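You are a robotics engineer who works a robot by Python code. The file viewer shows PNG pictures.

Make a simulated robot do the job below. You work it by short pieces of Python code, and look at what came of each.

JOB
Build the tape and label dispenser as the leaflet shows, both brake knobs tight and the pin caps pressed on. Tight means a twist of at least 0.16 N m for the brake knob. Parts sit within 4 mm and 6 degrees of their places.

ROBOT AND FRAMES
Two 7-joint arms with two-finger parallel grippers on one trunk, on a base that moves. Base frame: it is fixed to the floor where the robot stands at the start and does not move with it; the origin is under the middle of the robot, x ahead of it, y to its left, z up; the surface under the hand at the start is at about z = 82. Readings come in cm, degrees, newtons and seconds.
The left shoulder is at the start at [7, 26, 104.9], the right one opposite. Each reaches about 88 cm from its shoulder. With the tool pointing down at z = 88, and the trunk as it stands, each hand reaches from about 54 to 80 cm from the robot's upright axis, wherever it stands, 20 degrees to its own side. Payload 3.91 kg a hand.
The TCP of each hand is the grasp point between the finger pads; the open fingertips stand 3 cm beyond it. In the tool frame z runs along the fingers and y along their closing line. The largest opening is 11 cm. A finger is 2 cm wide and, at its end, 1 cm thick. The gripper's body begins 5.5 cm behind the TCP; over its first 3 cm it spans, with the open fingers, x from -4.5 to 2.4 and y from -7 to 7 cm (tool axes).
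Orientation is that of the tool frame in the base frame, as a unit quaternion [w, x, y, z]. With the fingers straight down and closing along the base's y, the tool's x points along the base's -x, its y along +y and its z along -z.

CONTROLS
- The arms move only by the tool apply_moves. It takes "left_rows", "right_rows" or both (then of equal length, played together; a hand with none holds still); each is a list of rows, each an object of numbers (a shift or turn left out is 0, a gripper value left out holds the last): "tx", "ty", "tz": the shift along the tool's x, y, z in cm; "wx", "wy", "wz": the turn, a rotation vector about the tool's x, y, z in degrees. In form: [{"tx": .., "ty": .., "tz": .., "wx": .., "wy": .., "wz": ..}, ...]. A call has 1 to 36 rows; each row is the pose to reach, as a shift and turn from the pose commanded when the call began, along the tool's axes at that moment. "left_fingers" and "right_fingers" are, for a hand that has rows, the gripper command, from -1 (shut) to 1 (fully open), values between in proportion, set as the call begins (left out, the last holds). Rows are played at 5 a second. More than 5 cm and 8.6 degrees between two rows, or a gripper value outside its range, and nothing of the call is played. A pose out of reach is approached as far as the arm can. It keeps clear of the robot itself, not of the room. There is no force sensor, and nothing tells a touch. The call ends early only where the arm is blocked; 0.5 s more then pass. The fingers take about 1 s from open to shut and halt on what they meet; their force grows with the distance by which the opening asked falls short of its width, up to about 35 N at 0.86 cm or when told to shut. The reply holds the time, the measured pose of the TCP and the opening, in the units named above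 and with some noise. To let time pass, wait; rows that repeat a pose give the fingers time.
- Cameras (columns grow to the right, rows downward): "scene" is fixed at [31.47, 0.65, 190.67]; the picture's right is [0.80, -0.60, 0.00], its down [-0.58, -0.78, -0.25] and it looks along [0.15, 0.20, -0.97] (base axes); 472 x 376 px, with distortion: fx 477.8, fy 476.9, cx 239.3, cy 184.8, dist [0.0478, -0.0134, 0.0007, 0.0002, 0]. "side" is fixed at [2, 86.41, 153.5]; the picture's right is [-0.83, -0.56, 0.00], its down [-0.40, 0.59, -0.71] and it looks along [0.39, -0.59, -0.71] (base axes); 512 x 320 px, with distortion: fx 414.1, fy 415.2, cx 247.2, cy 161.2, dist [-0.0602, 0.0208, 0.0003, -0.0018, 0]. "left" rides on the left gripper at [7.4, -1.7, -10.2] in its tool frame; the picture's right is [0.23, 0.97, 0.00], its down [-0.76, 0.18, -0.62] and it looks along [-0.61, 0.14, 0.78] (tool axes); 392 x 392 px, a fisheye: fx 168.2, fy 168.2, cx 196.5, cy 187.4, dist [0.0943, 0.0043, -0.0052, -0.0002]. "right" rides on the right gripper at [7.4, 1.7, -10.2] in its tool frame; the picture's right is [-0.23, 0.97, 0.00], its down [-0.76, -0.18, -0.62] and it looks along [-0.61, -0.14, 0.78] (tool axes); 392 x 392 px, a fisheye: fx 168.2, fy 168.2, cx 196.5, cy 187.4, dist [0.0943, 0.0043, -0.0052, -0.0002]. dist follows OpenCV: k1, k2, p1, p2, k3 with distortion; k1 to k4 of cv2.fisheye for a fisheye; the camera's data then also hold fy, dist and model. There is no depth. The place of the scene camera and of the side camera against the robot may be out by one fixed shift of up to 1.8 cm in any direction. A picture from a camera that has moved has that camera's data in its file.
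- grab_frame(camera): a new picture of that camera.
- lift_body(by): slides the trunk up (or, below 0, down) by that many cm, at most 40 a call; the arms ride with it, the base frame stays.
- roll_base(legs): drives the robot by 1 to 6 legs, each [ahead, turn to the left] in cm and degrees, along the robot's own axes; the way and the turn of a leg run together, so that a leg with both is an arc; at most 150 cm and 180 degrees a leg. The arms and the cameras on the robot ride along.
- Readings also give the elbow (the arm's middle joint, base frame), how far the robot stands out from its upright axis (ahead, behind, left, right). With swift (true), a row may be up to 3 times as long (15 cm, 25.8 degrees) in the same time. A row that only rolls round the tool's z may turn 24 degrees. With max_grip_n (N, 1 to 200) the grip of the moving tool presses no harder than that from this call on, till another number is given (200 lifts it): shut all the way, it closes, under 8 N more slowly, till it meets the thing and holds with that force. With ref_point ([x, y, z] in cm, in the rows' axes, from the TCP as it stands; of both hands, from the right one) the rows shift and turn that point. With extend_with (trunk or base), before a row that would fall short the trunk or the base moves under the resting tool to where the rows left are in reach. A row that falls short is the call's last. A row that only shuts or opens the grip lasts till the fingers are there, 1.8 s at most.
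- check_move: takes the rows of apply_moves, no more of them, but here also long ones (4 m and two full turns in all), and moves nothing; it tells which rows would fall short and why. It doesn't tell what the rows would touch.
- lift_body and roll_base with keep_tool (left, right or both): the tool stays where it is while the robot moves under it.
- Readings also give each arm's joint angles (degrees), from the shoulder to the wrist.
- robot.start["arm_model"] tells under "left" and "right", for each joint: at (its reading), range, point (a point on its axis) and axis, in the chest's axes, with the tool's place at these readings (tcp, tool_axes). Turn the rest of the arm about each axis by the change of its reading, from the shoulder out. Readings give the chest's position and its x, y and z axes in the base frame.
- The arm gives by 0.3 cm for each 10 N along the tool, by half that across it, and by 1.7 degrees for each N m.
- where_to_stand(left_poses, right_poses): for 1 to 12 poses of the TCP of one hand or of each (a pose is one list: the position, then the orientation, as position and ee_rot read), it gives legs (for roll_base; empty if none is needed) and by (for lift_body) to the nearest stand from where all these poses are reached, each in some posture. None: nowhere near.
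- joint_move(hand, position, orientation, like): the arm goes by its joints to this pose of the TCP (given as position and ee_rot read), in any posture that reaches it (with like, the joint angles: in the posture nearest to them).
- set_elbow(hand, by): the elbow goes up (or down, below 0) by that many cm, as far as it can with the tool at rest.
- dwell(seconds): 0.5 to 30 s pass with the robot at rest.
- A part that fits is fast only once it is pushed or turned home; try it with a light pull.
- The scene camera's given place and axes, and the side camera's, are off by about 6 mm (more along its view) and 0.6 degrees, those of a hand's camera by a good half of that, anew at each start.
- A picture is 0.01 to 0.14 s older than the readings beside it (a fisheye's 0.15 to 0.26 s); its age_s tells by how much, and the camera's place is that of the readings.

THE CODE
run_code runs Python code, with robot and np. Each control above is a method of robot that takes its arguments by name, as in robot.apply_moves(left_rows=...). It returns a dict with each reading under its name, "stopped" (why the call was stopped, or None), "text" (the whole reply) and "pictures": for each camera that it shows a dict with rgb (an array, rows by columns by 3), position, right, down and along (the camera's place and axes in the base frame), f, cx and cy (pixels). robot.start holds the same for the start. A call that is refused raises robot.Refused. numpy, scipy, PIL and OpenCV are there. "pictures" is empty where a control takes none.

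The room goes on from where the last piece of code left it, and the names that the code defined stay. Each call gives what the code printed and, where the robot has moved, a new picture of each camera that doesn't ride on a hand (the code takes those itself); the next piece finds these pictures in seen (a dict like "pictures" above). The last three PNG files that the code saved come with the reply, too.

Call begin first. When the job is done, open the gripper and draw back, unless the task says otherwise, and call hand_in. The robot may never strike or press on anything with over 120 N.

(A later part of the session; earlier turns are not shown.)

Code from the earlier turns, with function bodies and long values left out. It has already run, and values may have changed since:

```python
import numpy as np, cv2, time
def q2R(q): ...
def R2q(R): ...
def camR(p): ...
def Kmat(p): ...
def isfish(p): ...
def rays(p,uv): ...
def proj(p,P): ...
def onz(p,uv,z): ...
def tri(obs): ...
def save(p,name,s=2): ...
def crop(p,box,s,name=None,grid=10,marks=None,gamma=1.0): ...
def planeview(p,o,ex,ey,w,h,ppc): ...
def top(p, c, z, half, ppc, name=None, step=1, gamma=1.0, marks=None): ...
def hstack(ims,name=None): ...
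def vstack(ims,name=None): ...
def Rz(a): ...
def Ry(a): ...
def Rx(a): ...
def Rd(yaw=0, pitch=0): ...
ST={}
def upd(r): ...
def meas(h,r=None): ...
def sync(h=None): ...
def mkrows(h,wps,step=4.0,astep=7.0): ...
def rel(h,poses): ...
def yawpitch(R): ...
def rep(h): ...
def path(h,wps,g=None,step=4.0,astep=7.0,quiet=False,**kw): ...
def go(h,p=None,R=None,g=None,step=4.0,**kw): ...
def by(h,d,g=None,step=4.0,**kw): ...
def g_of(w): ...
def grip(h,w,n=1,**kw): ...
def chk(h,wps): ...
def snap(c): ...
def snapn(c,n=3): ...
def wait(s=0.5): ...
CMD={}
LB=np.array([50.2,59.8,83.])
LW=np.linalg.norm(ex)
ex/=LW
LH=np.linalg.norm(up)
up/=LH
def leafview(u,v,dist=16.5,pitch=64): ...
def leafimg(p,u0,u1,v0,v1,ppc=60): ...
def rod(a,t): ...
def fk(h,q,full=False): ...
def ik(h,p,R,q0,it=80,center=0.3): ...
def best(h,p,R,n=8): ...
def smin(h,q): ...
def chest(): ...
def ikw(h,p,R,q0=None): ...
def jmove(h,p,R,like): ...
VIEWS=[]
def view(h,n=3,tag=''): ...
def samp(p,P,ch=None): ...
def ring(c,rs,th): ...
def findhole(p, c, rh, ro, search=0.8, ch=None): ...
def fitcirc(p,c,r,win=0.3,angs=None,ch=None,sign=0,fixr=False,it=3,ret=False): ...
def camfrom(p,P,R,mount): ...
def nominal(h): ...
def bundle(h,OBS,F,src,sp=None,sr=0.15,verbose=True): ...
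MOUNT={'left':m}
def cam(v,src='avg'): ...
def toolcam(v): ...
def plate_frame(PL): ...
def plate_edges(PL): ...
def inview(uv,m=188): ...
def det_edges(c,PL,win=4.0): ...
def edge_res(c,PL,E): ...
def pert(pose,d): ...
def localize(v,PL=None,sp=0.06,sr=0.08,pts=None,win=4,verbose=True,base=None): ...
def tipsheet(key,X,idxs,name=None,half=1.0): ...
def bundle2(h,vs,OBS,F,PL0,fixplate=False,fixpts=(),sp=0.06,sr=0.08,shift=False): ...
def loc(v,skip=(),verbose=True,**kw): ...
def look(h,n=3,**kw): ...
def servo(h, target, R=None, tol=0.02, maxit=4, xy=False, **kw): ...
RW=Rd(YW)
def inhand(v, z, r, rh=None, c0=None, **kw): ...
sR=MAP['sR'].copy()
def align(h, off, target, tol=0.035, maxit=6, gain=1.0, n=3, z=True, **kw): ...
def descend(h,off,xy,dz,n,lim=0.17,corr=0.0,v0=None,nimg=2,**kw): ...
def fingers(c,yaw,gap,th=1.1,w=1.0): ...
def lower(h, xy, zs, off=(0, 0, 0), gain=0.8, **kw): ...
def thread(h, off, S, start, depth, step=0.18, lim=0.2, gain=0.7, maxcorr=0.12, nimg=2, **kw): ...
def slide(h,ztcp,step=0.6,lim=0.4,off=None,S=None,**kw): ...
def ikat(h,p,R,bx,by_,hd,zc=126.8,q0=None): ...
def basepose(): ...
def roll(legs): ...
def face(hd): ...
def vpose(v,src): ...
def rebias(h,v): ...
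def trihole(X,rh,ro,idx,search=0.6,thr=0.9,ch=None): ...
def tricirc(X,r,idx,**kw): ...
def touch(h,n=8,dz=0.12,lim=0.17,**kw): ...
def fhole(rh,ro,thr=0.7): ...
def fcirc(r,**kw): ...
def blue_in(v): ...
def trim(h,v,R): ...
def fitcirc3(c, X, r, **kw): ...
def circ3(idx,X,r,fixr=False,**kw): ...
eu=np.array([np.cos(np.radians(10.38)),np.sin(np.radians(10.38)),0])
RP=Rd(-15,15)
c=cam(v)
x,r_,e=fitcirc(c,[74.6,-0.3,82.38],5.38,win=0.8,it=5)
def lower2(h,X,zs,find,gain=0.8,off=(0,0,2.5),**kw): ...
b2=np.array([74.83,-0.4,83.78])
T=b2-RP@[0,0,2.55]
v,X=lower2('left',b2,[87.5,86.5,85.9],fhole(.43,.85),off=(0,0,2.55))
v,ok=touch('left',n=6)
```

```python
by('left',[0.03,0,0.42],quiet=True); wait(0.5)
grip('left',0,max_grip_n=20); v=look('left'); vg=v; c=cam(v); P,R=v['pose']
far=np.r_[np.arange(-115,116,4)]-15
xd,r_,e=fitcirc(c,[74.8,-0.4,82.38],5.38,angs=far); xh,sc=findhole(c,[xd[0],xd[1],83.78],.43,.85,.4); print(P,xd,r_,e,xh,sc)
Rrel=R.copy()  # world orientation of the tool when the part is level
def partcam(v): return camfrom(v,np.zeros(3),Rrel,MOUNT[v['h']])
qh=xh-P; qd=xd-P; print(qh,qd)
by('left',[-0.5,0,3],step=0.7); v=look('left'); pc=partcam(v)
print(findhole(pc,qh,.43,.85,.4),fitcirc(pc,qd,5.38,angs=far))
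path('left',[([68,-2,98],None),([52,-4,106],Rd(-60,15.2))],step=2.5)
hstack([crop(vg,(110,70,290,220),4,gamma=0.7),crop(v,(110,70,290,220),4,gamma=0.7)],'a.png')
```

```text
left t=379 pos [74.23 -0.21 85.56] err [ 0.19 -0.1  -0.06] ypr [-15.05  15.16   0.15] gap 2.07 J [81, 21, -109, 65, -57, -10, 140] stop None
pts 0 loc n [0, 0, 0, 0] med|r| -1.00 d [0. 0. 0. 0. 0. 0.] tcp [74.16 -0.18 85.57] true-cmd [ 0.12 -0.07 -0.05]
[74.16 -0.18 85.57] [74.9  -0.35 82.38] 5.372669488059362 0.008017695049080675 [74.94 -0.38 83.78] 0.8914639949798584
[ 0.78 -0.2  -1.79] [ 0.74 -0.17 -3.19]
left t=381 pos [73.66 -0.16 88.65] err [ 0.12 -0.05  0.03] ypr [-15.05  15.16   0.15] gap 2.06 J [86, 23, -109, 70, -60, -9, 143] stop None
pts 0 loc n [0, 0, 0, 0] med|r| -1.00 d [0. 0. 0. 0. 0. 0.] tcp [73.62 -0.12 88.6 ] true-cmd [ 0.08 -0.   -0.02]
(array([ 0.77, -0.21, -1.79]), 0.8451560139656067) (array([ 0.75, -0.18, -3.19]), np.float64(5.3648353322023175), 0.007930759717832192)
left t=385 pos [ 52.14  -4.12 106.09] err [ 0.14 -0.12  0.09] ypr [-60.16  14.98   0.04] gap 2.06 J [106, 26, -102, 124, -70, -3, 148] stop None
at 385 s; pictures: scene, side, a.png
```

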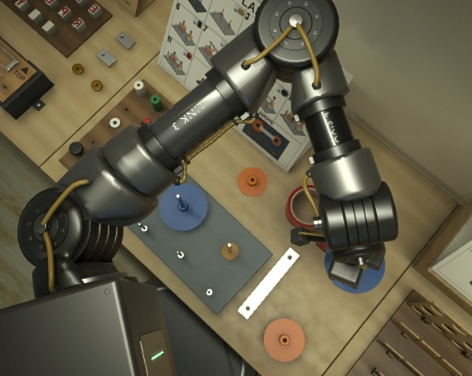

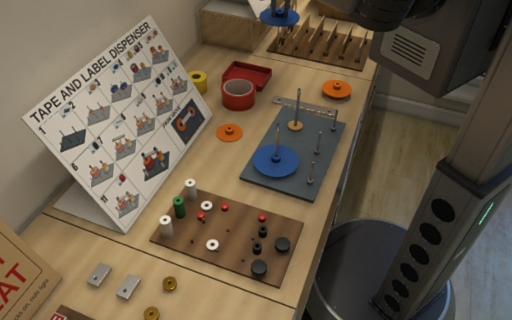

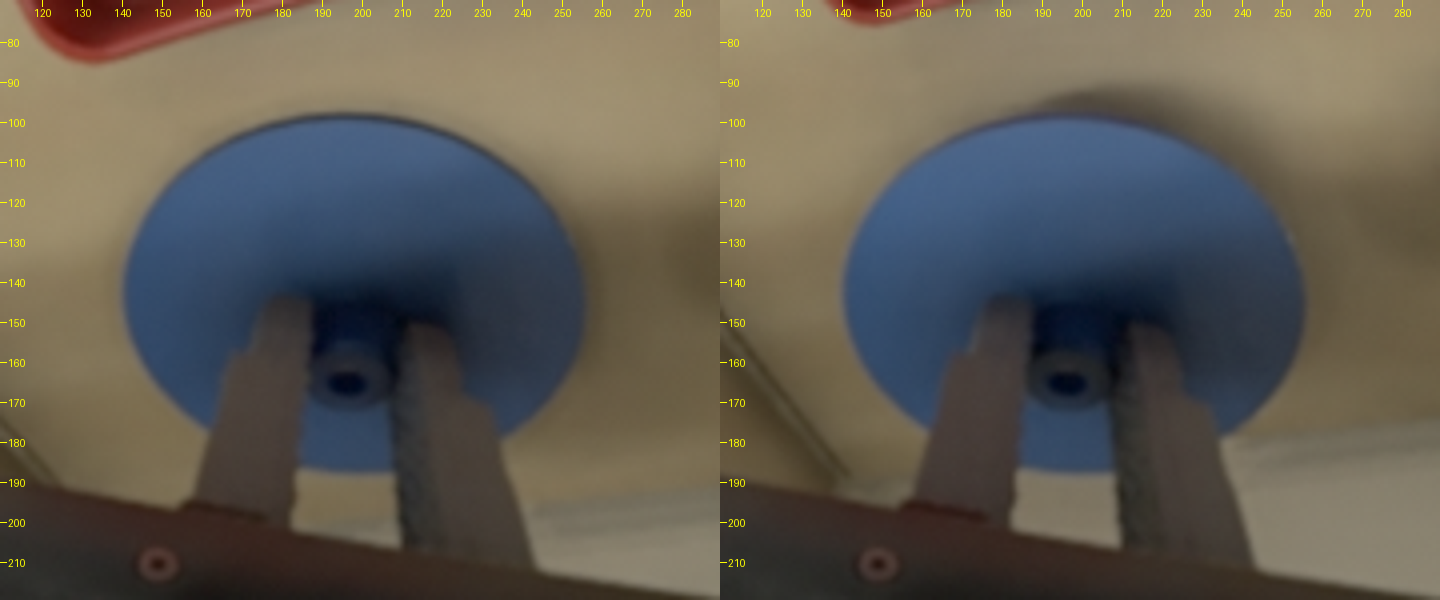

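```python
face(0); roll([[-9.6,0]]); face(8)
RI=Rz(-30)@Rrel
off=Rrel.T@np.array([0.755,-0.19,qd[2]-0.4]); print(off)
T=sR+[0,0,3]-RI@off
go('left',T,RI,step=2.5); wait(1); v=look('left'); print(yawpitch(v['pose'][1]),yawpitch(RI)); rebias('left',v)
go('left',T-[0,0,1.6],RI,step=0.6); wait(0.7); v=look('left'); print(yawpitch(v['pose'][1])); pc=partcam(v); print(findhole(pc,qh,.43,.85,.4),fitcirc(pc,qd,5.38,angs=far))
crop(v,(40,0,340,220),4,'a.png',gamma=0.7,marks=v['E'][:,2:])
```

```text
base [ 3.65 -0.  ] 0.11 [3.43, -0.06, 0.2] took 1.7
left t=387 pos [ 50.63  12.98 106.12] err [ 0.3  -0.02  0.12] ypr [-39.7   14.86   0.11] gap 2.06 J [106, 27, -102, 124, -70, -3, 147] stop None
base [-5.51 -0.11] -0.07 [-5.78, -0.19, -0.0] took 1.8
left t=390 pos [ 41.51  12.85 106.23] err [0.3  0.11 0.23] ypr [-39.96  14.86   0.15] gap 2.06 J [106, 27, -102, 124, -70, -3, 147] stop None
base [-5.44 -0.06] 8.0 [-5.4, -0.03, 8.1] took 1.7
left t=392 pos [ 39.32  19.29 106.21] err [0.31 0.07 0.21] ypr [-31.85  15.03   0.11] gap 2.06 J [106, 27, -102, 124, -70, -3, 147] stop None
[0.19 0.   3.67]
left t=394 pos [ 36.06  12.39 102.04] err [0.21 0.02 0.02] ypr [-44.95  14.79   0.02] gap 2.06 J [101, 17, -102, 126, -69, -9, 145] stop None
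pts 1 loc n [30, 30, 0, 22] med|r| 0.06 d [-0.09  0.04 -0.01  0.02  0.04 -0.02] tcp [ 36.    12.47 102.12] true-cmd [0.15 0.1  0.1 ]
[-44.92  14.78   0.12] [-45.05  15.15   0.19]
left t=396 pos [ 36.08  12.4  100.37] err [ 0.23  0.03 -0.05] ypr [-45.07  15.33   0.26] gap 2.06 J [98, 17, -103, 125, -68, -12, 143] stop None
pts 1 loc n [29, 29, 0, 20] med|r| 0.05 d [-0.04  0.01 -0.04  0.01  0.   -0.06] tcp [ 35.97  12.37 100.38] true-cmd [ 0.12  0.   -0.03]
[-45.15  15.22   0.2 ]
(array([ 0.73, -0.18, -1.79]), 0.9323553442955017) (array([ 0.75, -0.18, -3.19]), np.float64(5.35723669565498), 0.007836011110603724)
at 397 s; pictures: scene, side, a.png
```

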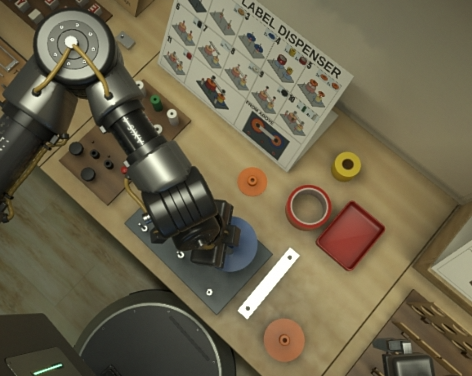

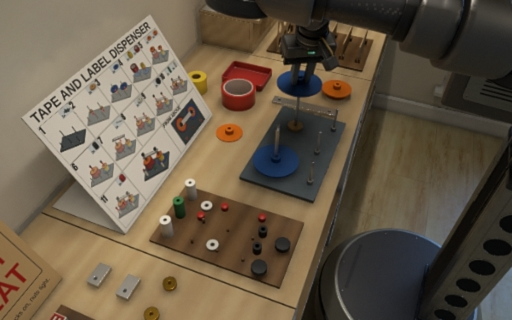

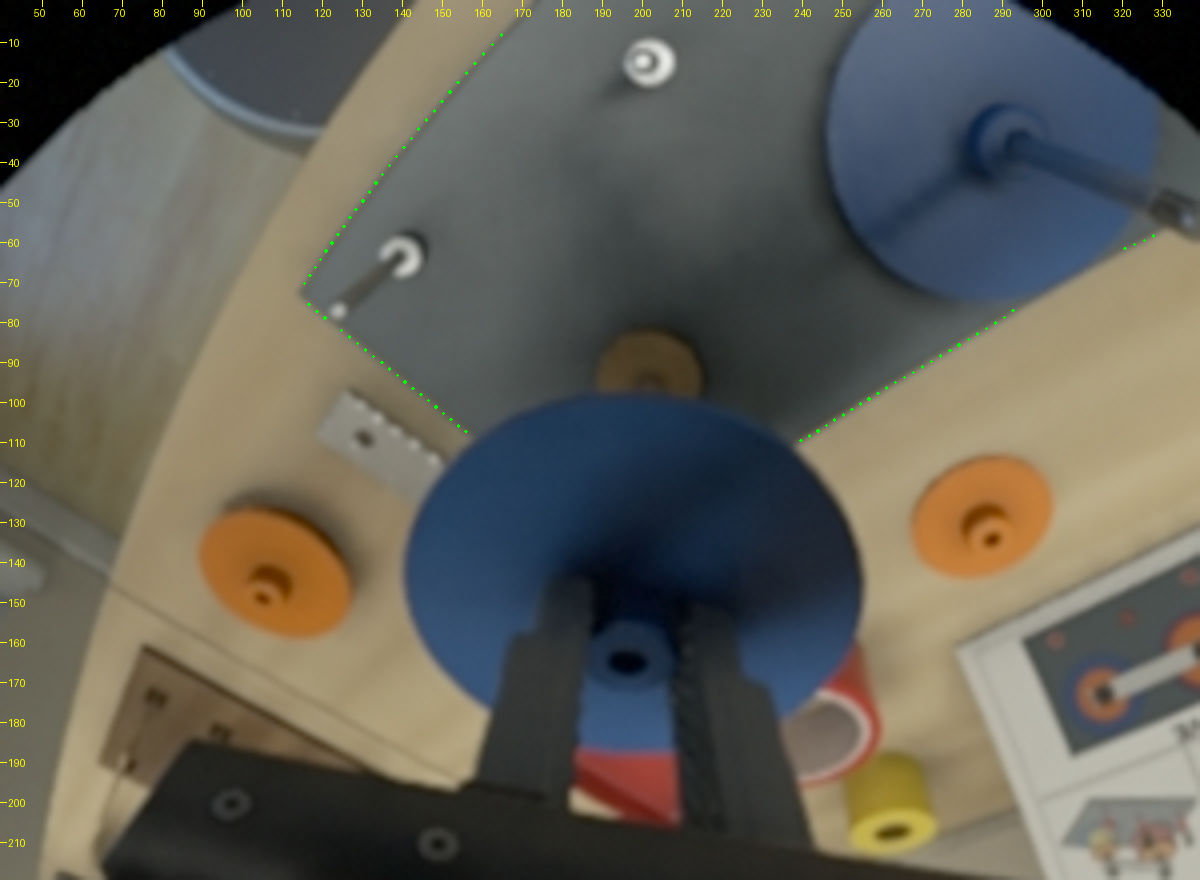

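```python
off=Rrel.T@np.array([0.745,-0.185,qd[2]-0.4])
v,ok=thread('left',off,sR,0.8,2.4)
pc=partcam(v); print(fitcirc(pc,qd,5.38,angs=far)); crop(v,(120,80,280,210),6,'a.png',gamma=0.6)
```

```text
h 0.82 lag 0.00 exy [0.08 0.06] ypr [-45.16  15.23   0.24] gap 2.06 n 1 77
  h 0.67 lag 0.03 exy [0.11 0.01] ypr [-45.17  15.28   0.23] gap 2.06 n 1 76
  h 0.33 lag -0.14 exy [-0.05 -0.01] ypr [-45.18  15.23   0.22] gap 2.06 n 1 76
  h 0.21 lag -0.07 exy [-0.01  0.08] ypr [-45.17  15.2    0.21] gap 2.06 n 1 74
  h 0.18 lag -0.06 exy [0.05 0.01] ypr [-45.16  15.25   0.19] gap 2.06 n 1 75
  h 0.05 lag 0.02 exy [-0.02 -0.08] ypr [-45.18  15.3    0.19] gap 2.06 n 1 76
  h 0.02 lag -0.02 exy [0.02 0.01] ypr [-45.18  15.29   0.21] gap 2.06 n 1 75
  h -0.11 lag 0.02 exy [-0.01  0.03] ypr [-45.18  15.26   0.21] gap 2.06 n 1 75
  h -0.24 lag 0.08 exy [-0.04  0.01] ypr [-45.19  15.28   0.18] gap 2.06 n 1 76
  h -0.47 lag 0.03 exy [-0.04  0.02] ypr [-45.18  15.25   0.19] gap 2.06 n 1 75
  h -0.61 lag 0.07 exy [ 0.11 -0.  ] ypr [-45.16  15.3    0.3 ] gap 2.06 n 1 74
  h -0.90 lag -0.04 exy [0.08 0.  ] ypr [-45.17  15.24   0.23] gap 2.06 n 1 75
  h -1.09 lag -0.05 exy [0.02 0.02] ypr [-45.2   15.21   0.2 ] gap 2.06 n 1 75
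  h -1.22 lag -0.00 exy [-0.    0.01] ypr [-45.17  15.22   0.21] gap 2.06 n 1 74
  h -1.25 lag 0.15 exy [-0.02  0.02] ypr [-45.19  15.22   0.22] gap 2.06 n 1 74
  h -1.48 lag 0.10 exy [-0.07 -0.02] ypr [-45.18  15.26   0.17] gap 2.06 n 1 74
  h -1.49 lag 0.26 exy [-0.07 -0.02] ypr [-45.15  15.49   0.23] gap 2.06 n 1 73
  contact, lag 0.26
(array([ 0.78, -0.16, -3.19]), np.float64(5.372424949631721), 0.008989552879529406)
at 418 s; pictures: scene, side, a.png
```

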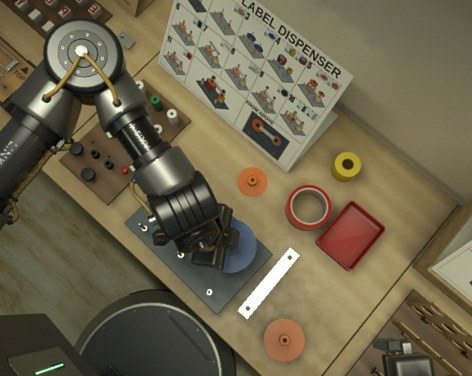

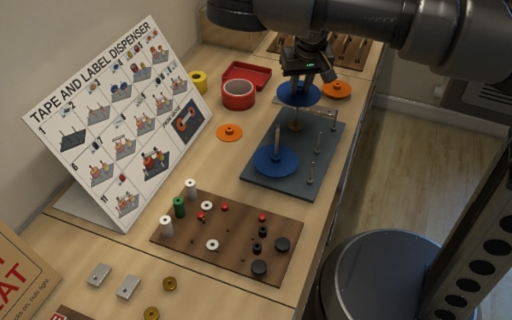

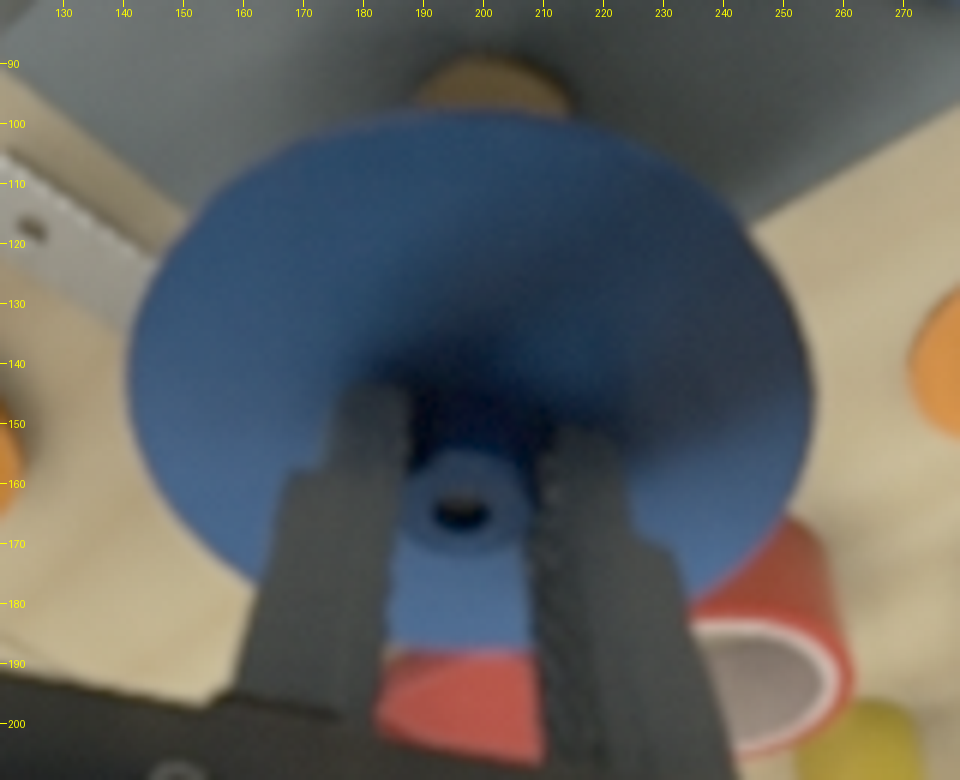

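```python
by('left',[-0.08,-0.02,0.32],quiet=True); wait(0.5)
v,ok=thread('left',off,sR,0.8,2.6,step=0.2)
pc=partcam(v); print(fitcirc(pc,qd,5.38,angs=far)); crop(v,(120,80,280,210),6,'a.png',gamma=0.6)
```

```text
h -1.41 lag 0.00 exy [-0.   -0.09] ypr [-45.16  15.26   0.18] gap 2.06 n 1 74
  h -1.50 lag 0.11 exy [-0.02 -0.08] ypr [-45.15  15.28   0.19] gap 2.06 n 1 74
  h -1.77 lag -0.02 exy [ 0.02 -0.03] ypr [-45.15  15.19   0.19] gap 2.06 n 1 73
  h -2.07 lag -0.10 exy [ 0.01 -0.  ] ypr [-45.15  15.23   0.22] gap 2.06 n 1 70
  h -2.20 lag -0.01 exy [0.07 0.03] ypr [-45.17  15.29   0.25] gap 2.06 n 1 71
  h -2.50 lag -0.11 exy [0.06 0.05] ypr [-45.16  15.24   0.24] gap 2.06 n 1 70
  h -2.63 lag -0.13 exy [0.04 0.04] ypr [-45.16  15.27   0.23] gap 2.06 n 1 70
(array([ 0.8 , -0.17, -3.19]), np.float64(5.367581346782998), 0.018284742197953285)
at 426 s; pictures: scene, side, a.png
```

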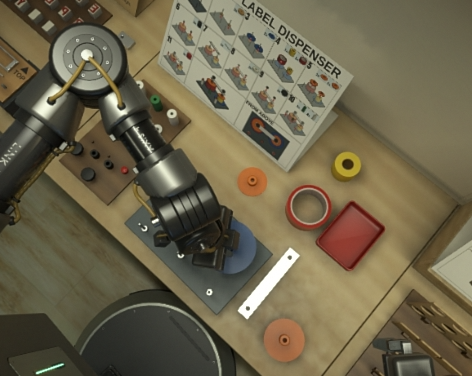

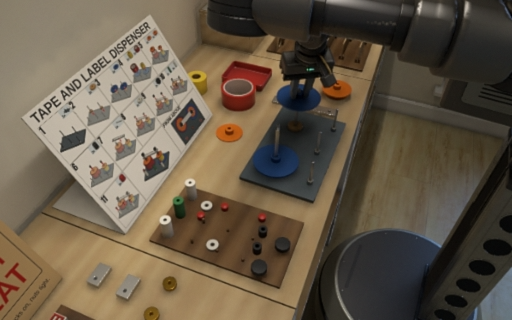

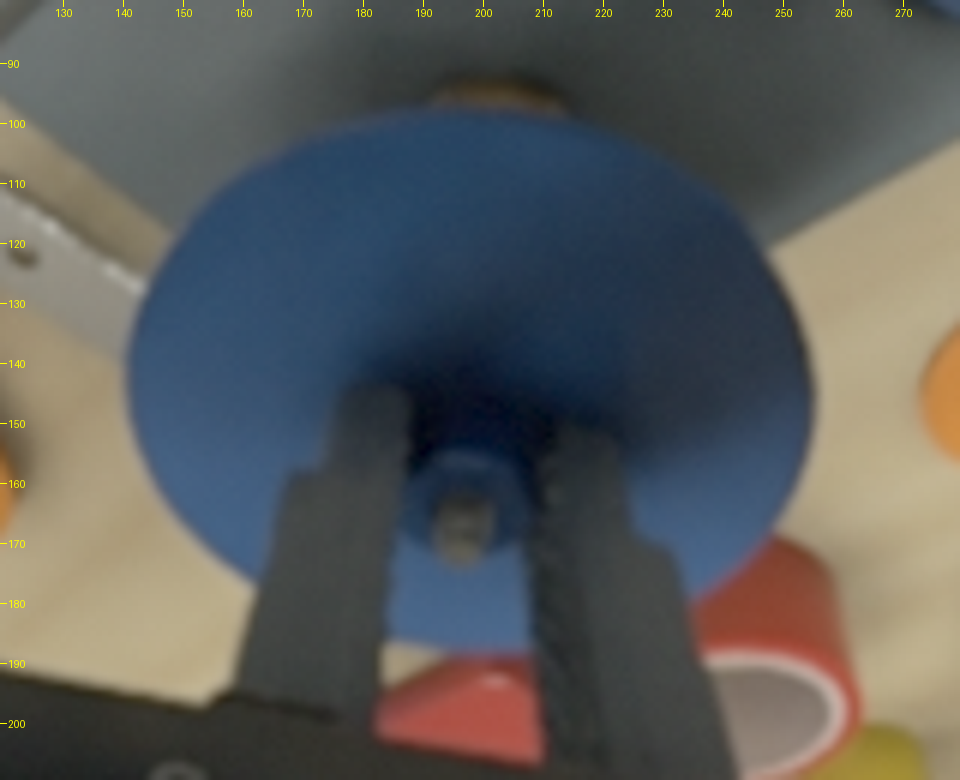

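```python
v,ok=slide('left',90.2,off=off,S=sR)
if ok:
    grip('left',4.5,max_grip_n=200); wait(0.7); v=look('left'); c=cam(v); print(fitcirc(c,[sR[0],sR[1],84.62],5.38))
    by('left',[0,0,11],step=2.5)
    i1=len(VIEWS)
    for yaw in (-45,-100,-160):
        go('left',[36.4,12,101],Rd(yaw),step=3,quiet=True); wait(0.5); v=look('left')
    circ3(range(i1,i1+3),np.r_[sR[:2],84.6],5.38)
    save(v,'a.png',2)
```

```text
tcp [35.88 12.28 95.86] lag 0.07 gap 2.06
  tcp [35.82 12.33 95.32] lag 0.13 gap 2.06
  tcp [35.81 12.36 94.69] lag 0.10 gap 2.06
  tcp [35.76 12.32 94.16] lag 0.18 gap 2.06
  tcp [35.87 12.39 93.49] lag 0.10 gap 2.06
  tcp [35.89 12.39 92.87] lag 0.08 gap 2.06
  tcp [35.85 12.41 92.39] lag 0.21 gap 2.06
  tcp [35.92 12.37 91.66] lag 0.07 gap 2.06
  tcp [35.89 12.39 91.1 ] lag 0.12 gap 2.06
  tcp [35.87 12.39 90.51] lag 0.12 gap 2.06
  tcp [35.89 12.35 90.24] lag 0.16 gap 2.06
left t=442 pos [35.93 12.42 90.27] err [ 0.07 -0.03  0.03] ypr [-45.18  15.32   0.28] gap 4.44 J [87, 16, -110, 118, -62, -23, 134] stop None
pts 1 loc n [29, 27, 0, 32] med|r| 0.05 d [-0.03 -0.07 -0.01 -0.01 -0.03 -0.03] tcp [35.91 12.34 90.23] true-cmd [ 0.04 -0.1  -0.01]
(array([36.39, 11.81, 84.62]), np.float64(5.365368750003), 0.011471976660172523)
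left t=445 pos [ 35.89  12.55 101.17] err [ 0.03  0.1  -0.07] ypr [-45.18  15.32   0.28] gap 4.44 J [100, 17, -103, 126, -68, -10, 145] stop None
pts 1 loc n [48, 46, 11, 36] med|r| 0.06 d [ 0.05 -0.03  0.07 -0.04 -0.06 -0.03] tcp [ 36.27  11.89 101.03] true-cmd [-0.13 -0.11  0.03]
pts 1 loc n [53, 56, 0, 29] med|r| 0.05 d [-0.01 -0.05  0.01 -0.03 -0.    0.05] tcp [ 36.36  11.93 100.91] true-cmd [-0.04 -0.07 -0.09]
pts 0 loc n [70, 57, 37, 36] med|r| 0.06 d [-0.04 -0.04  0.06  0.05 -0.01 -0.07] tcp [ 36.41  12.   100.99] true-cmd [ 0.01 -0.   -0.01]
centre [36.44 11.8  84.66] tilt deg [-0.26 -0.26] r 5.379 res 0.011
at 453 s; pictures: scene, side, a.png
```

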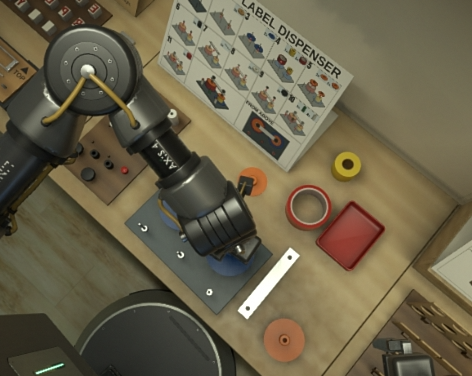

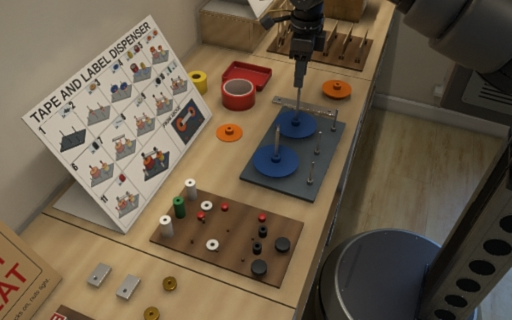

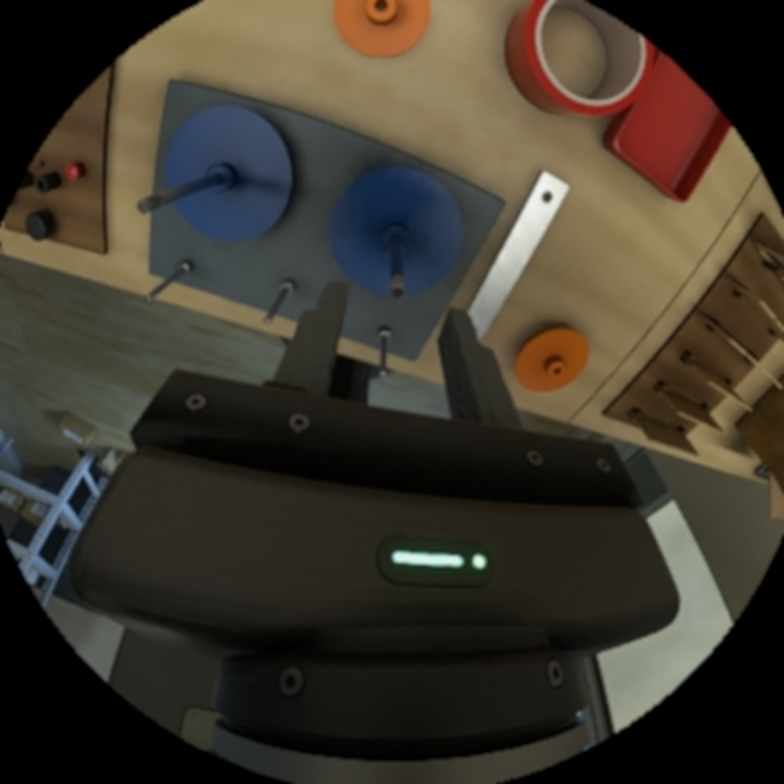

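```python
LBm=LB+[-0.8,0.1,0]
LP=np.array([LBm+ex*a+up*b for a in np.linspace(0,LW,42) for b in np.linspace(0,LH,30)])
def clear_q(h,q,A,c):
    p,R,pts,_=fk(h,q,True); W=np.vstack([pts[[2,3,4,5,6]],p-R[:,2]*7])@A.T+c; out=[]
    for a,b in zip(W[:-1],W[1:]):
        S=a+np.linspace(0,1,12)[:,None]*(b-a); out.append(np.linalg.norm(S[:,None]-LP[None],axis=2).min())
    return np.array(out)
for st in [(-5.5,0,-10,126.8),(-1,0,-10,126.8),(3,0,-10,126.8),(3,0,0,126.8)]:
  for yaw,pit in ((0,20),(-20,20),(15,20),(0,0)):
        q,e,m,s=ikat('left',[68.3,11.9,88],Rd(yaw,pit),*st,q0=[90,15,-110,70,-65,5,140])
        print(st,yaw,pit,q.round(),round(e,2),round(m),round(s,2),clear_q('left',q,Rz(st[2]),np.array([st[0],st[1],st[3]])))
```

```text
(-5.5, 0, -10, 126.8) 0 20 [ 66.  19. -61.  50. -69. -40. 114.] 0.0 15 0.27 [27.71 12.26 12.07  9.97  8.86]
(-5.5, 0, -10, 126.8) -20 20 [ 72.  23. -78.  54. -63. -22. 102.] 0.0 21 0.28 [28.06 12.48 10.55  8.44  7.9 ]
(-5.5, 0, -10, 126.8) 15 20 [ 55.  11. -26.  50. -65. -73. 103.] 0.0 19 0.25 [27.75 10.84 10.84 11.04  9.5 ]
(-5.5, 0, -10, 126.8) 0 0 [  83.   -2. -147.   21.  -47.   51.  148.] 5.98 0 0.08 [32.43 17.25 11.56 11.22 11.2 ]
(-1, 0, -10, 126.8) 0 20 [ 70.  25. -77.  68. -72. -33. 135.] 0.0 12 0.35 [23.97 12.95 12.41  9.97  8.86]
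(-1, 0, -10, 126.8) -20 20 [ 72.  28. -83.  71. -65. -24. 115.] 0.0 19 0.36 [24.24 12.07 10.55  8.44  7.9 ]
(-1, 0, -10, 126.8) 15 20 [ 68.  21. -71.  63. -78. -41. 148.] 0.0 6 0.33 [23.88 13.31 13.31 11.04  9.5 ]
(-1, 0, -10, 126.8) 0 0 [  81.   11. -100.   35.  -76.    4.  126.] 0.0 8 0.13 [26.62 13.11 10.4   9.56  9.37]
(3, 0, -10, 126.8) 0 20 [ 72.  28. -85.  81. -73. -32. 147.] 0.0 11 0.4 [20.83 13.25 12.41  9.97  8.86]
(3, 0, -10, 126.8) -20 20 [ 72.  32. -86.  83. -65. -26. 124.] 0.0 19 0.41 [21.05 11.77 10.55  8.44  7.9 ]
(3, 0, -10, 126.8) 15 20 [ 73.  24. -85.  77. -78. -34. 164.] 0.0 6 0.38 [20.83 14.16 13.65 11.04  9.5 ]
(3, 0, -10, 126.8) 0 0 [  82.   19. -101.   59.  -75.   -0.  141.] 0.0 9 0.26 [22.46 12.4  10.4   9.56  9.37]
(3, 0, 0, 126.8) 0 20 [ 70.  13. -78.  65. -73. -35. 133.] 0.0 11 0.34 [23.96 12.66 12.36  9.97  8.86]
(3, 0, 0, 126.8) -20 20 [ 73.  16. -84.  68. -65. -25. 114.] 0.0 19 0.35 [24.17 11.95 10.55  8.44  7.9 ]
(3, 0, 0, 126.8) 15 20 [ 66.   8. -68.  59. -80. -46. 143.] 0.0 4 0.31 [23.91 12.5  12.5  11.04  9.5 ]
(3, 0, 0, 126.8) 0 0 [  81.   -4. -105.   28.  -75.    8.  124.] 0.0 9 0.09 [27.51 13.6  10.4   9.56  9.37]
at 453 s; pictures: none, as the robot has not moved
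```

```python
def armclear(h='left'):
    c,A=chest(); print('leaflet clearance',clear_q(h,ST['r'][h+'_joint angles'],A,c))
path('left',[([38,16,106],Rd(-200)),([38,16,106],Rd(-245))],step=3,g=g_of(7.6))
face(0); roll([[8.5,0]]); face(-10)
RY=Rd(-260)
path('left',[([58,6,106],RY),([67,10,103],RY)],step=2.5); wait(0.7); armclear()
v=look('left'); c=cam(v); print(fitcirc(c,[68.97,11.9,86.85],2.9,win=0.5),fitcirc(c,[68.97,11.9,86.85],1.22,win=0.4))
save(v,'a.png',2)
```

```text
left t=456 pos [ 38.1   16.08 105.91] err [ 0.1   0.08 -0.09] ypr [114.59  -0.06   0.1 ] gap 7.58 J [120, 11, -121, 115, -55, 17, -62] stop None
base [-5.45  0.04] -0.05 [-5.36, -0.14, 0.1] took 1.7
left t=459 pos [ 39.92   9.79 105.93] err [ 0.08 -0.02 -0.07] ypr [106.74  -0.14   0.18] gap 7.58 J [120, 11, -121, 115, -55, 17, -62] stop None
base [ 2.83 -0.01] -0.06 [3.11, 0.14, -0.2] took 1.8
left t=461 pos [ 48.16   9.76 106.05] err [0.03 0.01 0.05] ypr [106.74  -0.14   0.18] gap 7.58 J [120, 11, -121, 115, -55, 17, -62] stop None
base [2.84 0.05] -9.6 [2.88, 0.05, -9.5] took 1.5
left t=464 pos [ 49.24   2.12 105.91] err [ 0.11 -0.05 -0.09] ypr [97.13 -0.24  0.1 ] gap 7.58 J [120, 11, -121, 115, -55, 17, -62] stop None
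left t=466 pos [ 67.37   9.91 103.05] err [ 0.37 -0.09  0.05] ypr [99.65 -0.13  0.34] gap 7.58 J [109, 16, -126, 76, -64, 25, -100] stop None
leaflet clearance [34.64 25.49 18.65 15.32 13.1 ]
pts 0 loc n [37, 30, 0, 42] med|r| 0.09 d [ 0.09 -0.05  0.03 -0.07  0.11 -0.01] tcp [ 67.4    9.93 103.14] true-cmd [ 0.4  -0.07  0.14]
(array([69.19, 11.88, 86.85]), np.float64(2.9014366096544726), 0.01210316235355946) (array([69.17, 11.88, 86.85]), np.float64(1.2262155380235689), 0.008130656805970471)
at 467 s; pictures: scene, side, a.png
```

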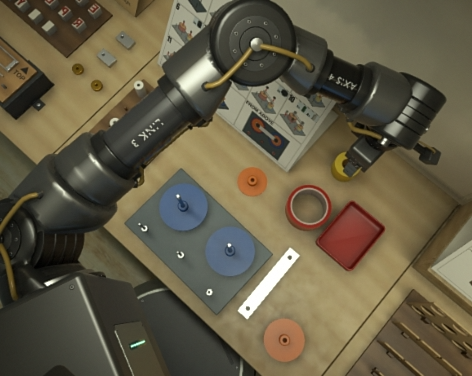

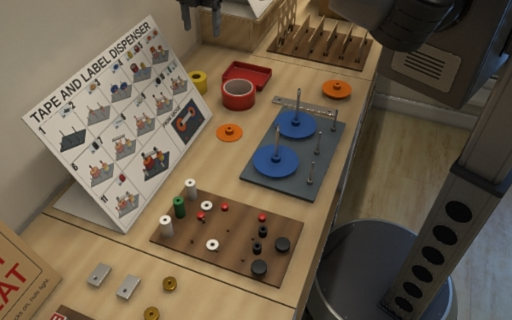

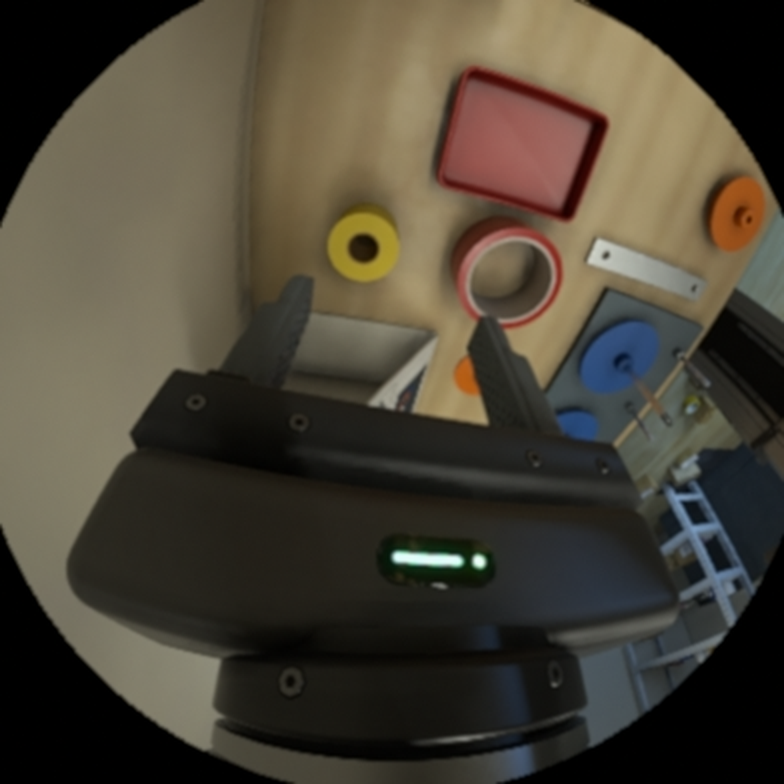

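```python
print(onz(c,[[218,166],[155,156.5]],82.2))
rebias('left',v)
ye=np.array([69.15,11.88,86.85])
go('left',[ye[0],ye[1],97],RY,step=1.5); armclear()
go('left',[ye[0],ye[1],92],RY,step=1.0); armclear(); wait(0.5)
v=look('left'); save(v,'a.png',2)
```

```text
[[58.13 19.13 82.2 ]
 [71.69 22.2  82.2 ]]
left t=469 pos [69.08 11.84 96.81] err [-0.07 -0.04 -0.19] ypr [99.98  0.25  0.06] gap 7.58 J [102, 16, -126, 70, -63, 21, -105] stop None
leaflet clearance [30.13 19.3  13.04 11.06  9.82]
left t=470 pos [69.   11.77 91.83] err [-0.15 -0.11 -0.17] ypr [99.98  0.25  0.06] gap 7.58 J [96, 15, -127, 67, -59, 19, -106] stop None
leaflet clearance [27.38 15.97 11.31 10.16  9.62]
pts 0 loc n [0, 0, 0, 39] med|r| 0.05 d [ 0.   -0.02 -0.01 -0.01  0.01 -0.02] tcp [68.95 11.74 91.86] true-cmd [-0.2  -0.14 -0.14]
at 471 s; pictures: scene, side, a.png
```

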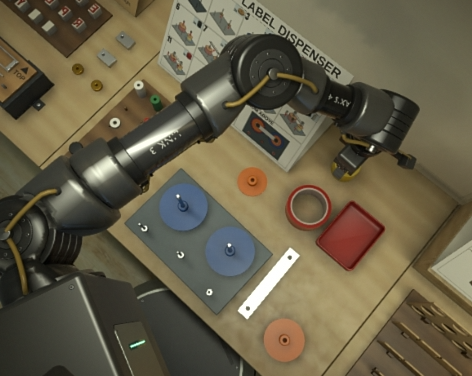

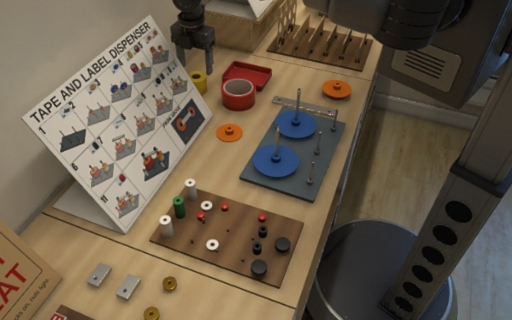

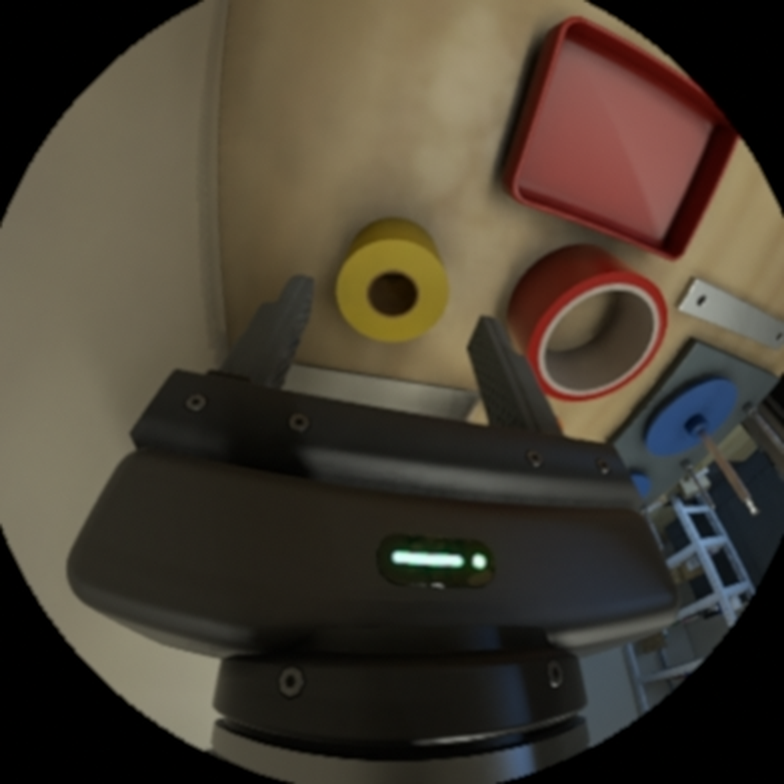

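```python
v,X=lower2('left',ye,[90.2,88.9,88.1],fcirc(1.225,win=0.35),off=(0,0,1.3)); armclear()
grip('left',0,max_grip_n=20); v=look('left'); vg=v; zt=v['pose'][0][2]-86.85
print(zt,inhand(v,zt,1.225),inhand(v,zt,2.9))
by('left',[0,0,3],step=0.7); by('left',[0,-1,12],step=2); v=look('left'); print(inhand(v,zt,1.225),inhand(v,zt,2.9))
go('left',[49,2,108],Rd(-250),step=2.5)
hstack([crop(vg,(110,70,290,220),4,gamma=0.7),crop(v,(110,70,290,220),4,gamma=0.7)],'a.png')
```

```text
z 91.86 obj [69.04 11.79 86.85] True exy [0.09 0.05] ypr [99.98  0.22 -0.06] gap 7.58 n 0 39
  z 90.11 obj [69.08 11.8  86.85] True exy [0.03 0.  ] ypr [99.98  0.18 -0.11] gap 7.58 n 0 31
  z 88.87 obj [69.12 11.8  86.85] True exy [-0.03  0.02] ypr [100.03   0.19  -0.09] gap 7.58 n 0 26
  z 88.13 obj [69.09 11.8  86.85] True exy [-0.06 -0.08] ypr [100.04   0.21  -0.09] gap 7.58 n 0 22
leaflet clearance [25.49 13.98 10.36  9.65  9.56]
left t=480 pos [69.17 11.88 88.06] err [-0.06 -0.05 -0.3 ] ypr [99.98  0.24 -0.1 ] gap 5.73 J [92, 14, -127, 62, -57, 18, -107] stop None
pts 0 loc n [0, 0, 0, 22] med|r| 0.07 d [ 0.01 -0.03 -0.01 -0.   -0.01  0.03] tcp [69.11 11.91 88.11] true-cmd [-0.12 -0.03 -0.25]
1.2612327750376409 (array([ 0.03, -0.02,  1.26]), np.float64(1.259857975634839), 0.006908229446565772) (array([ 0.04, -0.  ,  1.26]), np.float64(2.859857546747499), 0.013401548449086809)
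left t=482 pos [69.06 11.86 91.  ] err [-0.17 -0.07 -0.36] ypr [99.98  0.25  0.06] gap 5.73 J [95, 15, -126, 66, -60, 18, -106] stop None
left t=484 pos [ 69.    10.69 103.04] err [-0.23 -0.24 -0.32] ypr [99.98  0.24 -0.1 ] gap 5.73 J [107, 15, -123, 70, -68, 25, -106] stop None
pts 0 loc n [51, 10, 0, 42] med|r| 0.04 d [ 0.04 -0.03  0.04 -0.1   0.09 -0.04] tcp [ 69.06  10.72 103.06] true-cmd [-0.17 -0.21 -0.3 ]
(array([ 0.02, -0.02,  1.26]), np.float64(1.2463788490849808), 0.008332027579377788) (array([0.03, 0.  , 1.26]), np.float64(2.867270256613531), 0.012501588555484444)
left t=487 pos [ 48.85   2.02 107.59] err [-0.15  0.02 -0.41] ypr [109.7    0.1   -0.35] gap 5.73 J [114, 14, -107, 115, -71, 16, -50] stop None
at 487 s; pictures: scene, side, a.png
```

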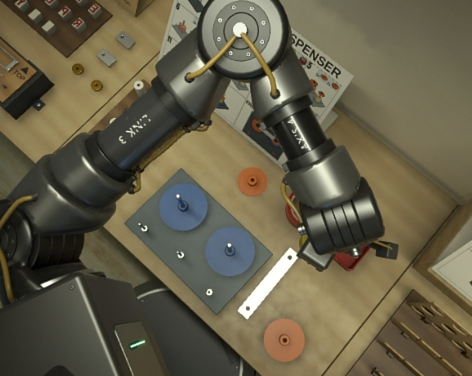

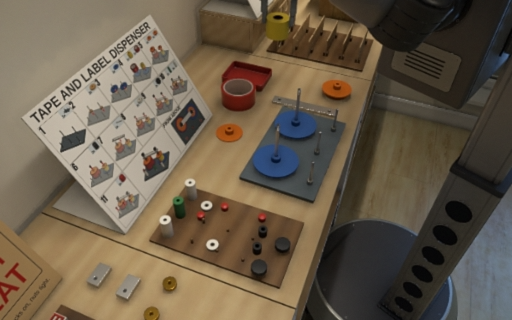

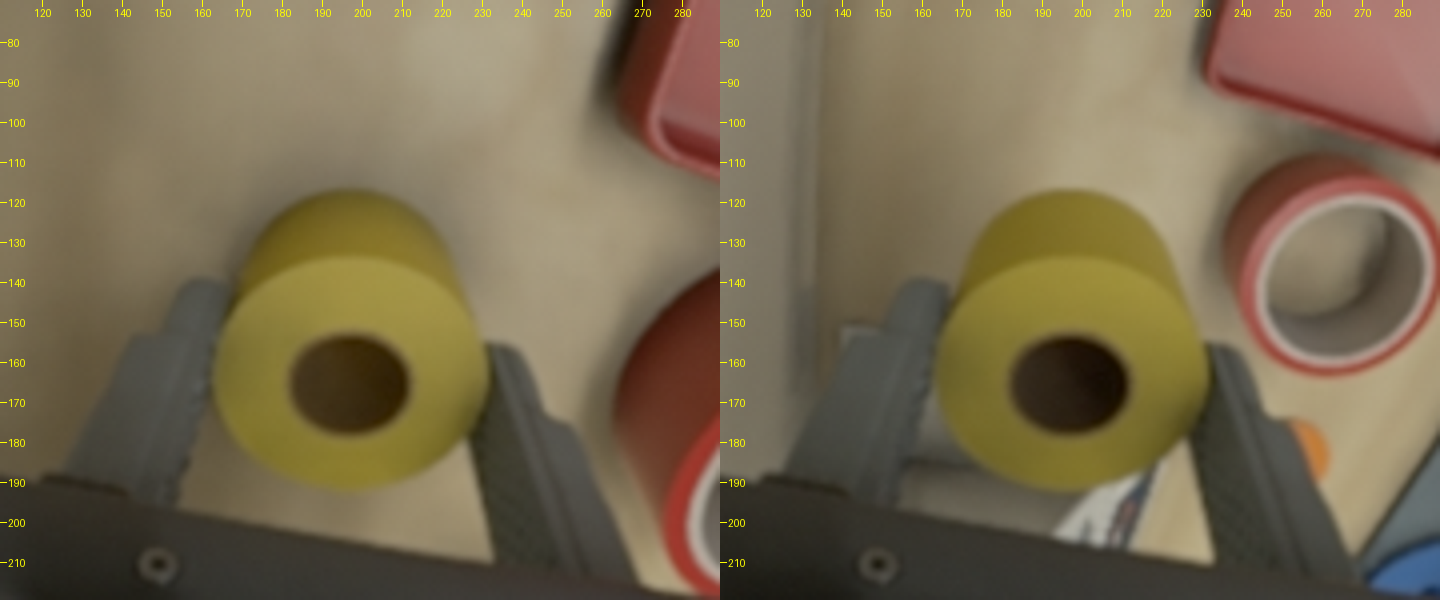

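```python
face(0); roll([[-8.5,0]]); face(10)
path('left',[([38,15,107],Rd(-170)),([sR[0],sR[1],104],RW)],step=2.5); wait(1); v=look('left'); print(yawpitch(v['pose'][1])); rebias('left',v)
go('left',[sR[0],sR[1],102.5],RW,step=0.6); wait(0.7); v=look('left'); print(yawpitch(v['pose'][1]),inhand(v,zt,1.25))
off=[0.03,-0.01,zt+4.85]
v=lower('left',sR,[101,99,97,95,93.6,92.8],off=off)
crop(v,(100,40,300,220),5,'a.png',gamma=0.7)
```

```text
base [ 2.85 -0.1 ] -0.45 [2.79, 0.03, -0.2] took 1.5
left t=489 pos [ 48.02   9.31 107.59] err [-0.03  0.06 -0.41] ypr [119.49   0.     0.  ] gap 5.73 J [114, 14, -107, 115, -71, 16, -50] stop None
base [-5.77 -0.01] -0.45 [-5.77, -0.23, -0.4] took 1.8
left t=492 pos [ 39.58   9.39 107.63] err [ 0.15  0.06 -0.37] ypr [119.49  -0.16   0.04] gap 5.73 J [114, 14, -107, 115, -71, 16, -50] stop None
base [-5.62  0.17] 10.2 [-5.78, -0.01, 10.0] took 1.8
left t=494 pos [ 37.    17.63 107.66] err [-0.07 -0.08 -0.34] ypr [130.1   -0.06  -0.15] gap 5.73 J [114, 14, -107, 115, -71, 16, -50] stop None
left t=499 pos [ 36.31  11.84 103.63] err [-0.09  0.01 -0.37] ypr [-79.45  -0.01  -0.16] gap 5.73 J [108, 6, -106, 112, -70, 12, 106] stop None
pts 1 loc n [42, 55, 0, 11] med|r| 0.05 d [-0.01  0.   -0.03  0.03  0.01  0.03] tcp [ 36.32  11.78 103.63] true-cmd [-0.08 -0.04 -0.37]
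[-79.49  -0.03  -0.16]
left t=502 pos [ 36.46  11.67 102.57] err [ 0.06 -0.16  0.07] ypr [-79.61  -0.1   -0.23] gap 5.73 J [107, 5, -107, 111, -70, 11, 105] stop None
pts 1 loc n [42, 50, 0, 11] med|r| 0.06 d [-0.    0.05 -0.08  0.06  0.    0.04] tcp [ 36.44  11.77 102.47] true-cmd [ 0.04 -0.05 -0.03]
[-79.5   -0.03  -0.19] (array([ 0.05, -0.01,  1.26]), np.float64(1.25070366823502), 0.00778158121309569)
  z 100.98 (want 101.00) exy [0.01 0.08] true-cmd [ 0.02 -0.13 -0.06] ypr [-79.52  -0.04  -0.18] n 1 100
  z 98.97 (want 99.00) exy [-0.    0.13] true-cmd [ 0.02 -0.24 -0.09] ypr [-79.53  -0.03  -0.18] n 1 96
  z 97.07 (want 97.00) exy [-0.04  0.  ] true-cmd [ 0.06 -0.22 -0.02] ypr [-79.52  -0.05  -0.14] n 1 88
  z 94.93 (want 95.00) exy [-0.01 -0.1 ] true-cmd [ 0.07 -0.12 -0.09] ypr [-79.5   -0.05  -0.19] n 1 86
  z 93.60 (want 93.60) exy [ 0.06 -0.04] true-cmd [-0.   -0.09 -0.09] ypr [-79.53  -0.02  -0.14] n 1 82
  z 92.74 (want 92.80) exy [ 0.13 -0.03] true-cmd [-0.12 -0.07 -0.15] ypr [-79.5   -0.03  -0.17] n 1 82
at 515 s; pictures: scene, side, a.png
```

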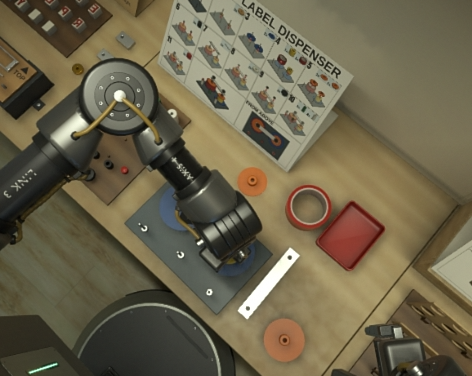

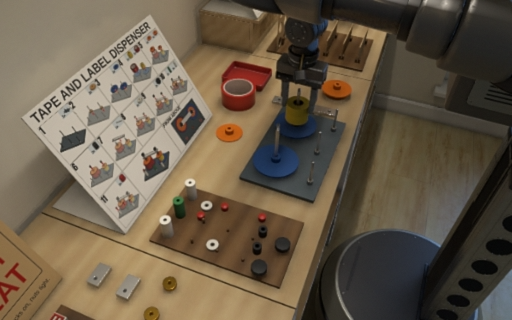

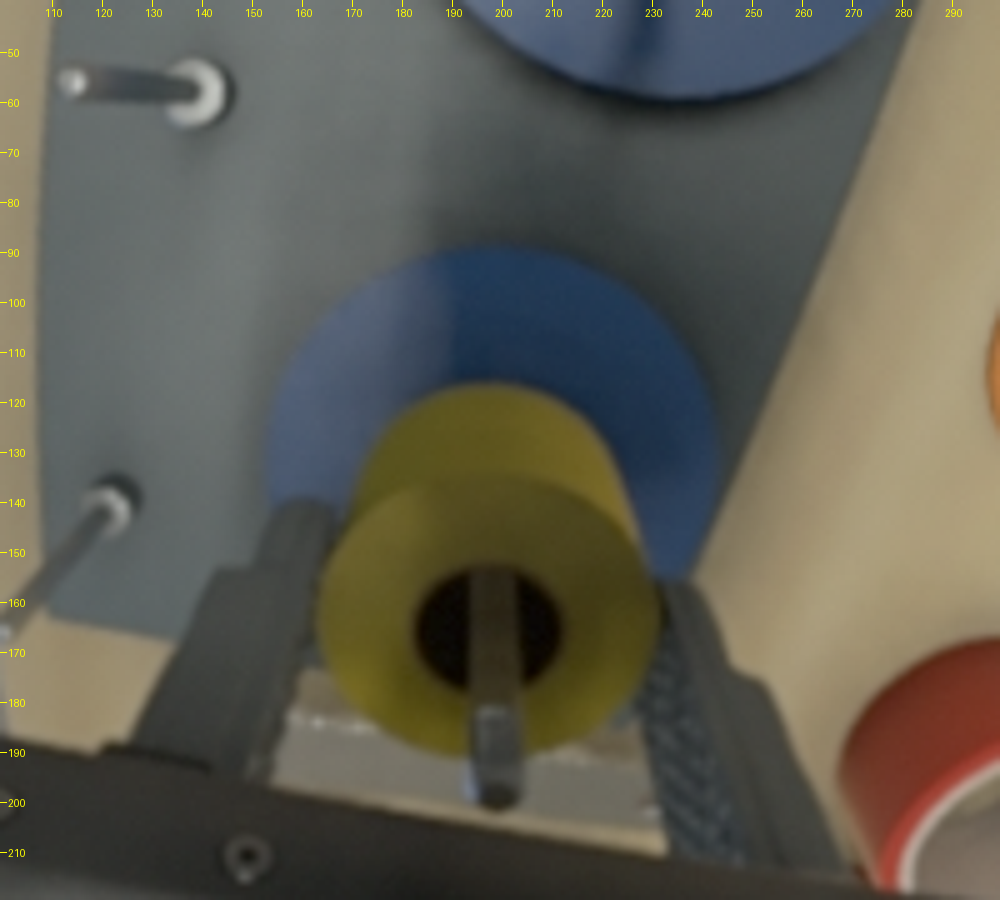

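```python
v,ok=thread('left',off,np.array([36.42,11.82,86.05]),0.8,1.2,step=0.2)
if ok: v,ok=touch('left',n=5,dz=0.1,lim=0.12)
print(v['pose'][0], 'bottom',v['pose'][0][2]-off[2], inhand(v,zt,1.25))
crop(v,(100,40,300,220),5,'a.png',gamma=0.7)
```

```text
h 0.57 lag 0.00 exy [ 0.15 -0.04] ypr [-79.49  -0.03  -0.17] gap 5.73 n 1 82
  h 0.42 lag 0.05 exy [-0.   -0.05] ypr [-79.5   -0.03  -0.18] gap 5.73 n 1 82
  h 0.26 lag 0.07 exy [0.03 0.04] ypr [-79.49  -0.07  -0.18] gap 5.73 n 1 82
  h 0.12 lag 0.10 exy [0.02 0.05] ypr [-79.51  -0.03  -0.15] gap 5.73 n 1 78
  h -0.07 lag 0.09 exy [-0.02 -0.1 ] ypr [-79.49  -0.03  -0.16] gap 5.73 n 1 83
  h -0.25 lag 0.09 exy [-0.09  0.07] ypr [-79.5   -0.05  -0.17] gap 5.73 n 1 82
  h -0.39 lag 0.12 exy [-0.12  0.07] ypr [-79.51  -0.04  -0.17] gap 5.73 n 1 81
  h -0.64 lag 0.07 exy [-0.01  0.09] ypr [-79.54  -0.01  -0.18] gap 5.73 n 1 79
  h -0.88 lag 0.02 exy [-0.01 -0.05] ypr [-79.49  -0.03  -0.19] gap 5.73 n 1 83
  h -1.09 lag 0.01 exy [-0.03 -0.  ] ypr [-79.52  -0.02  -0.17] gap 5.73 n 1 80
  h -1.25 lag -0.03 exy [-0.05  0.01] ypr [-79.53  -0.04  -0.19] gap 5.73 n 1 85
  z 90.88 cmd 90.88 lag 0.06 n 1 83 gap 5.73
  z 90.73 cmd 90.78 lag 0.01 n 1 84 gap 5.73
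  z 90.71 cmd 90.68 lag 0.09 n 1 84 gap 5.73
  z 90.71 cmd 90.58 lag 0.19 n 1 82 gap 5.73
[36.48 11.8  90.71] bottom 84.59695468764701 (array([ 0.03, -0.  ,  1.26]), np.float64(1.2669230442970794), 0.01110616386757779)
at 530 s; pictures: scene, side, a.png
```

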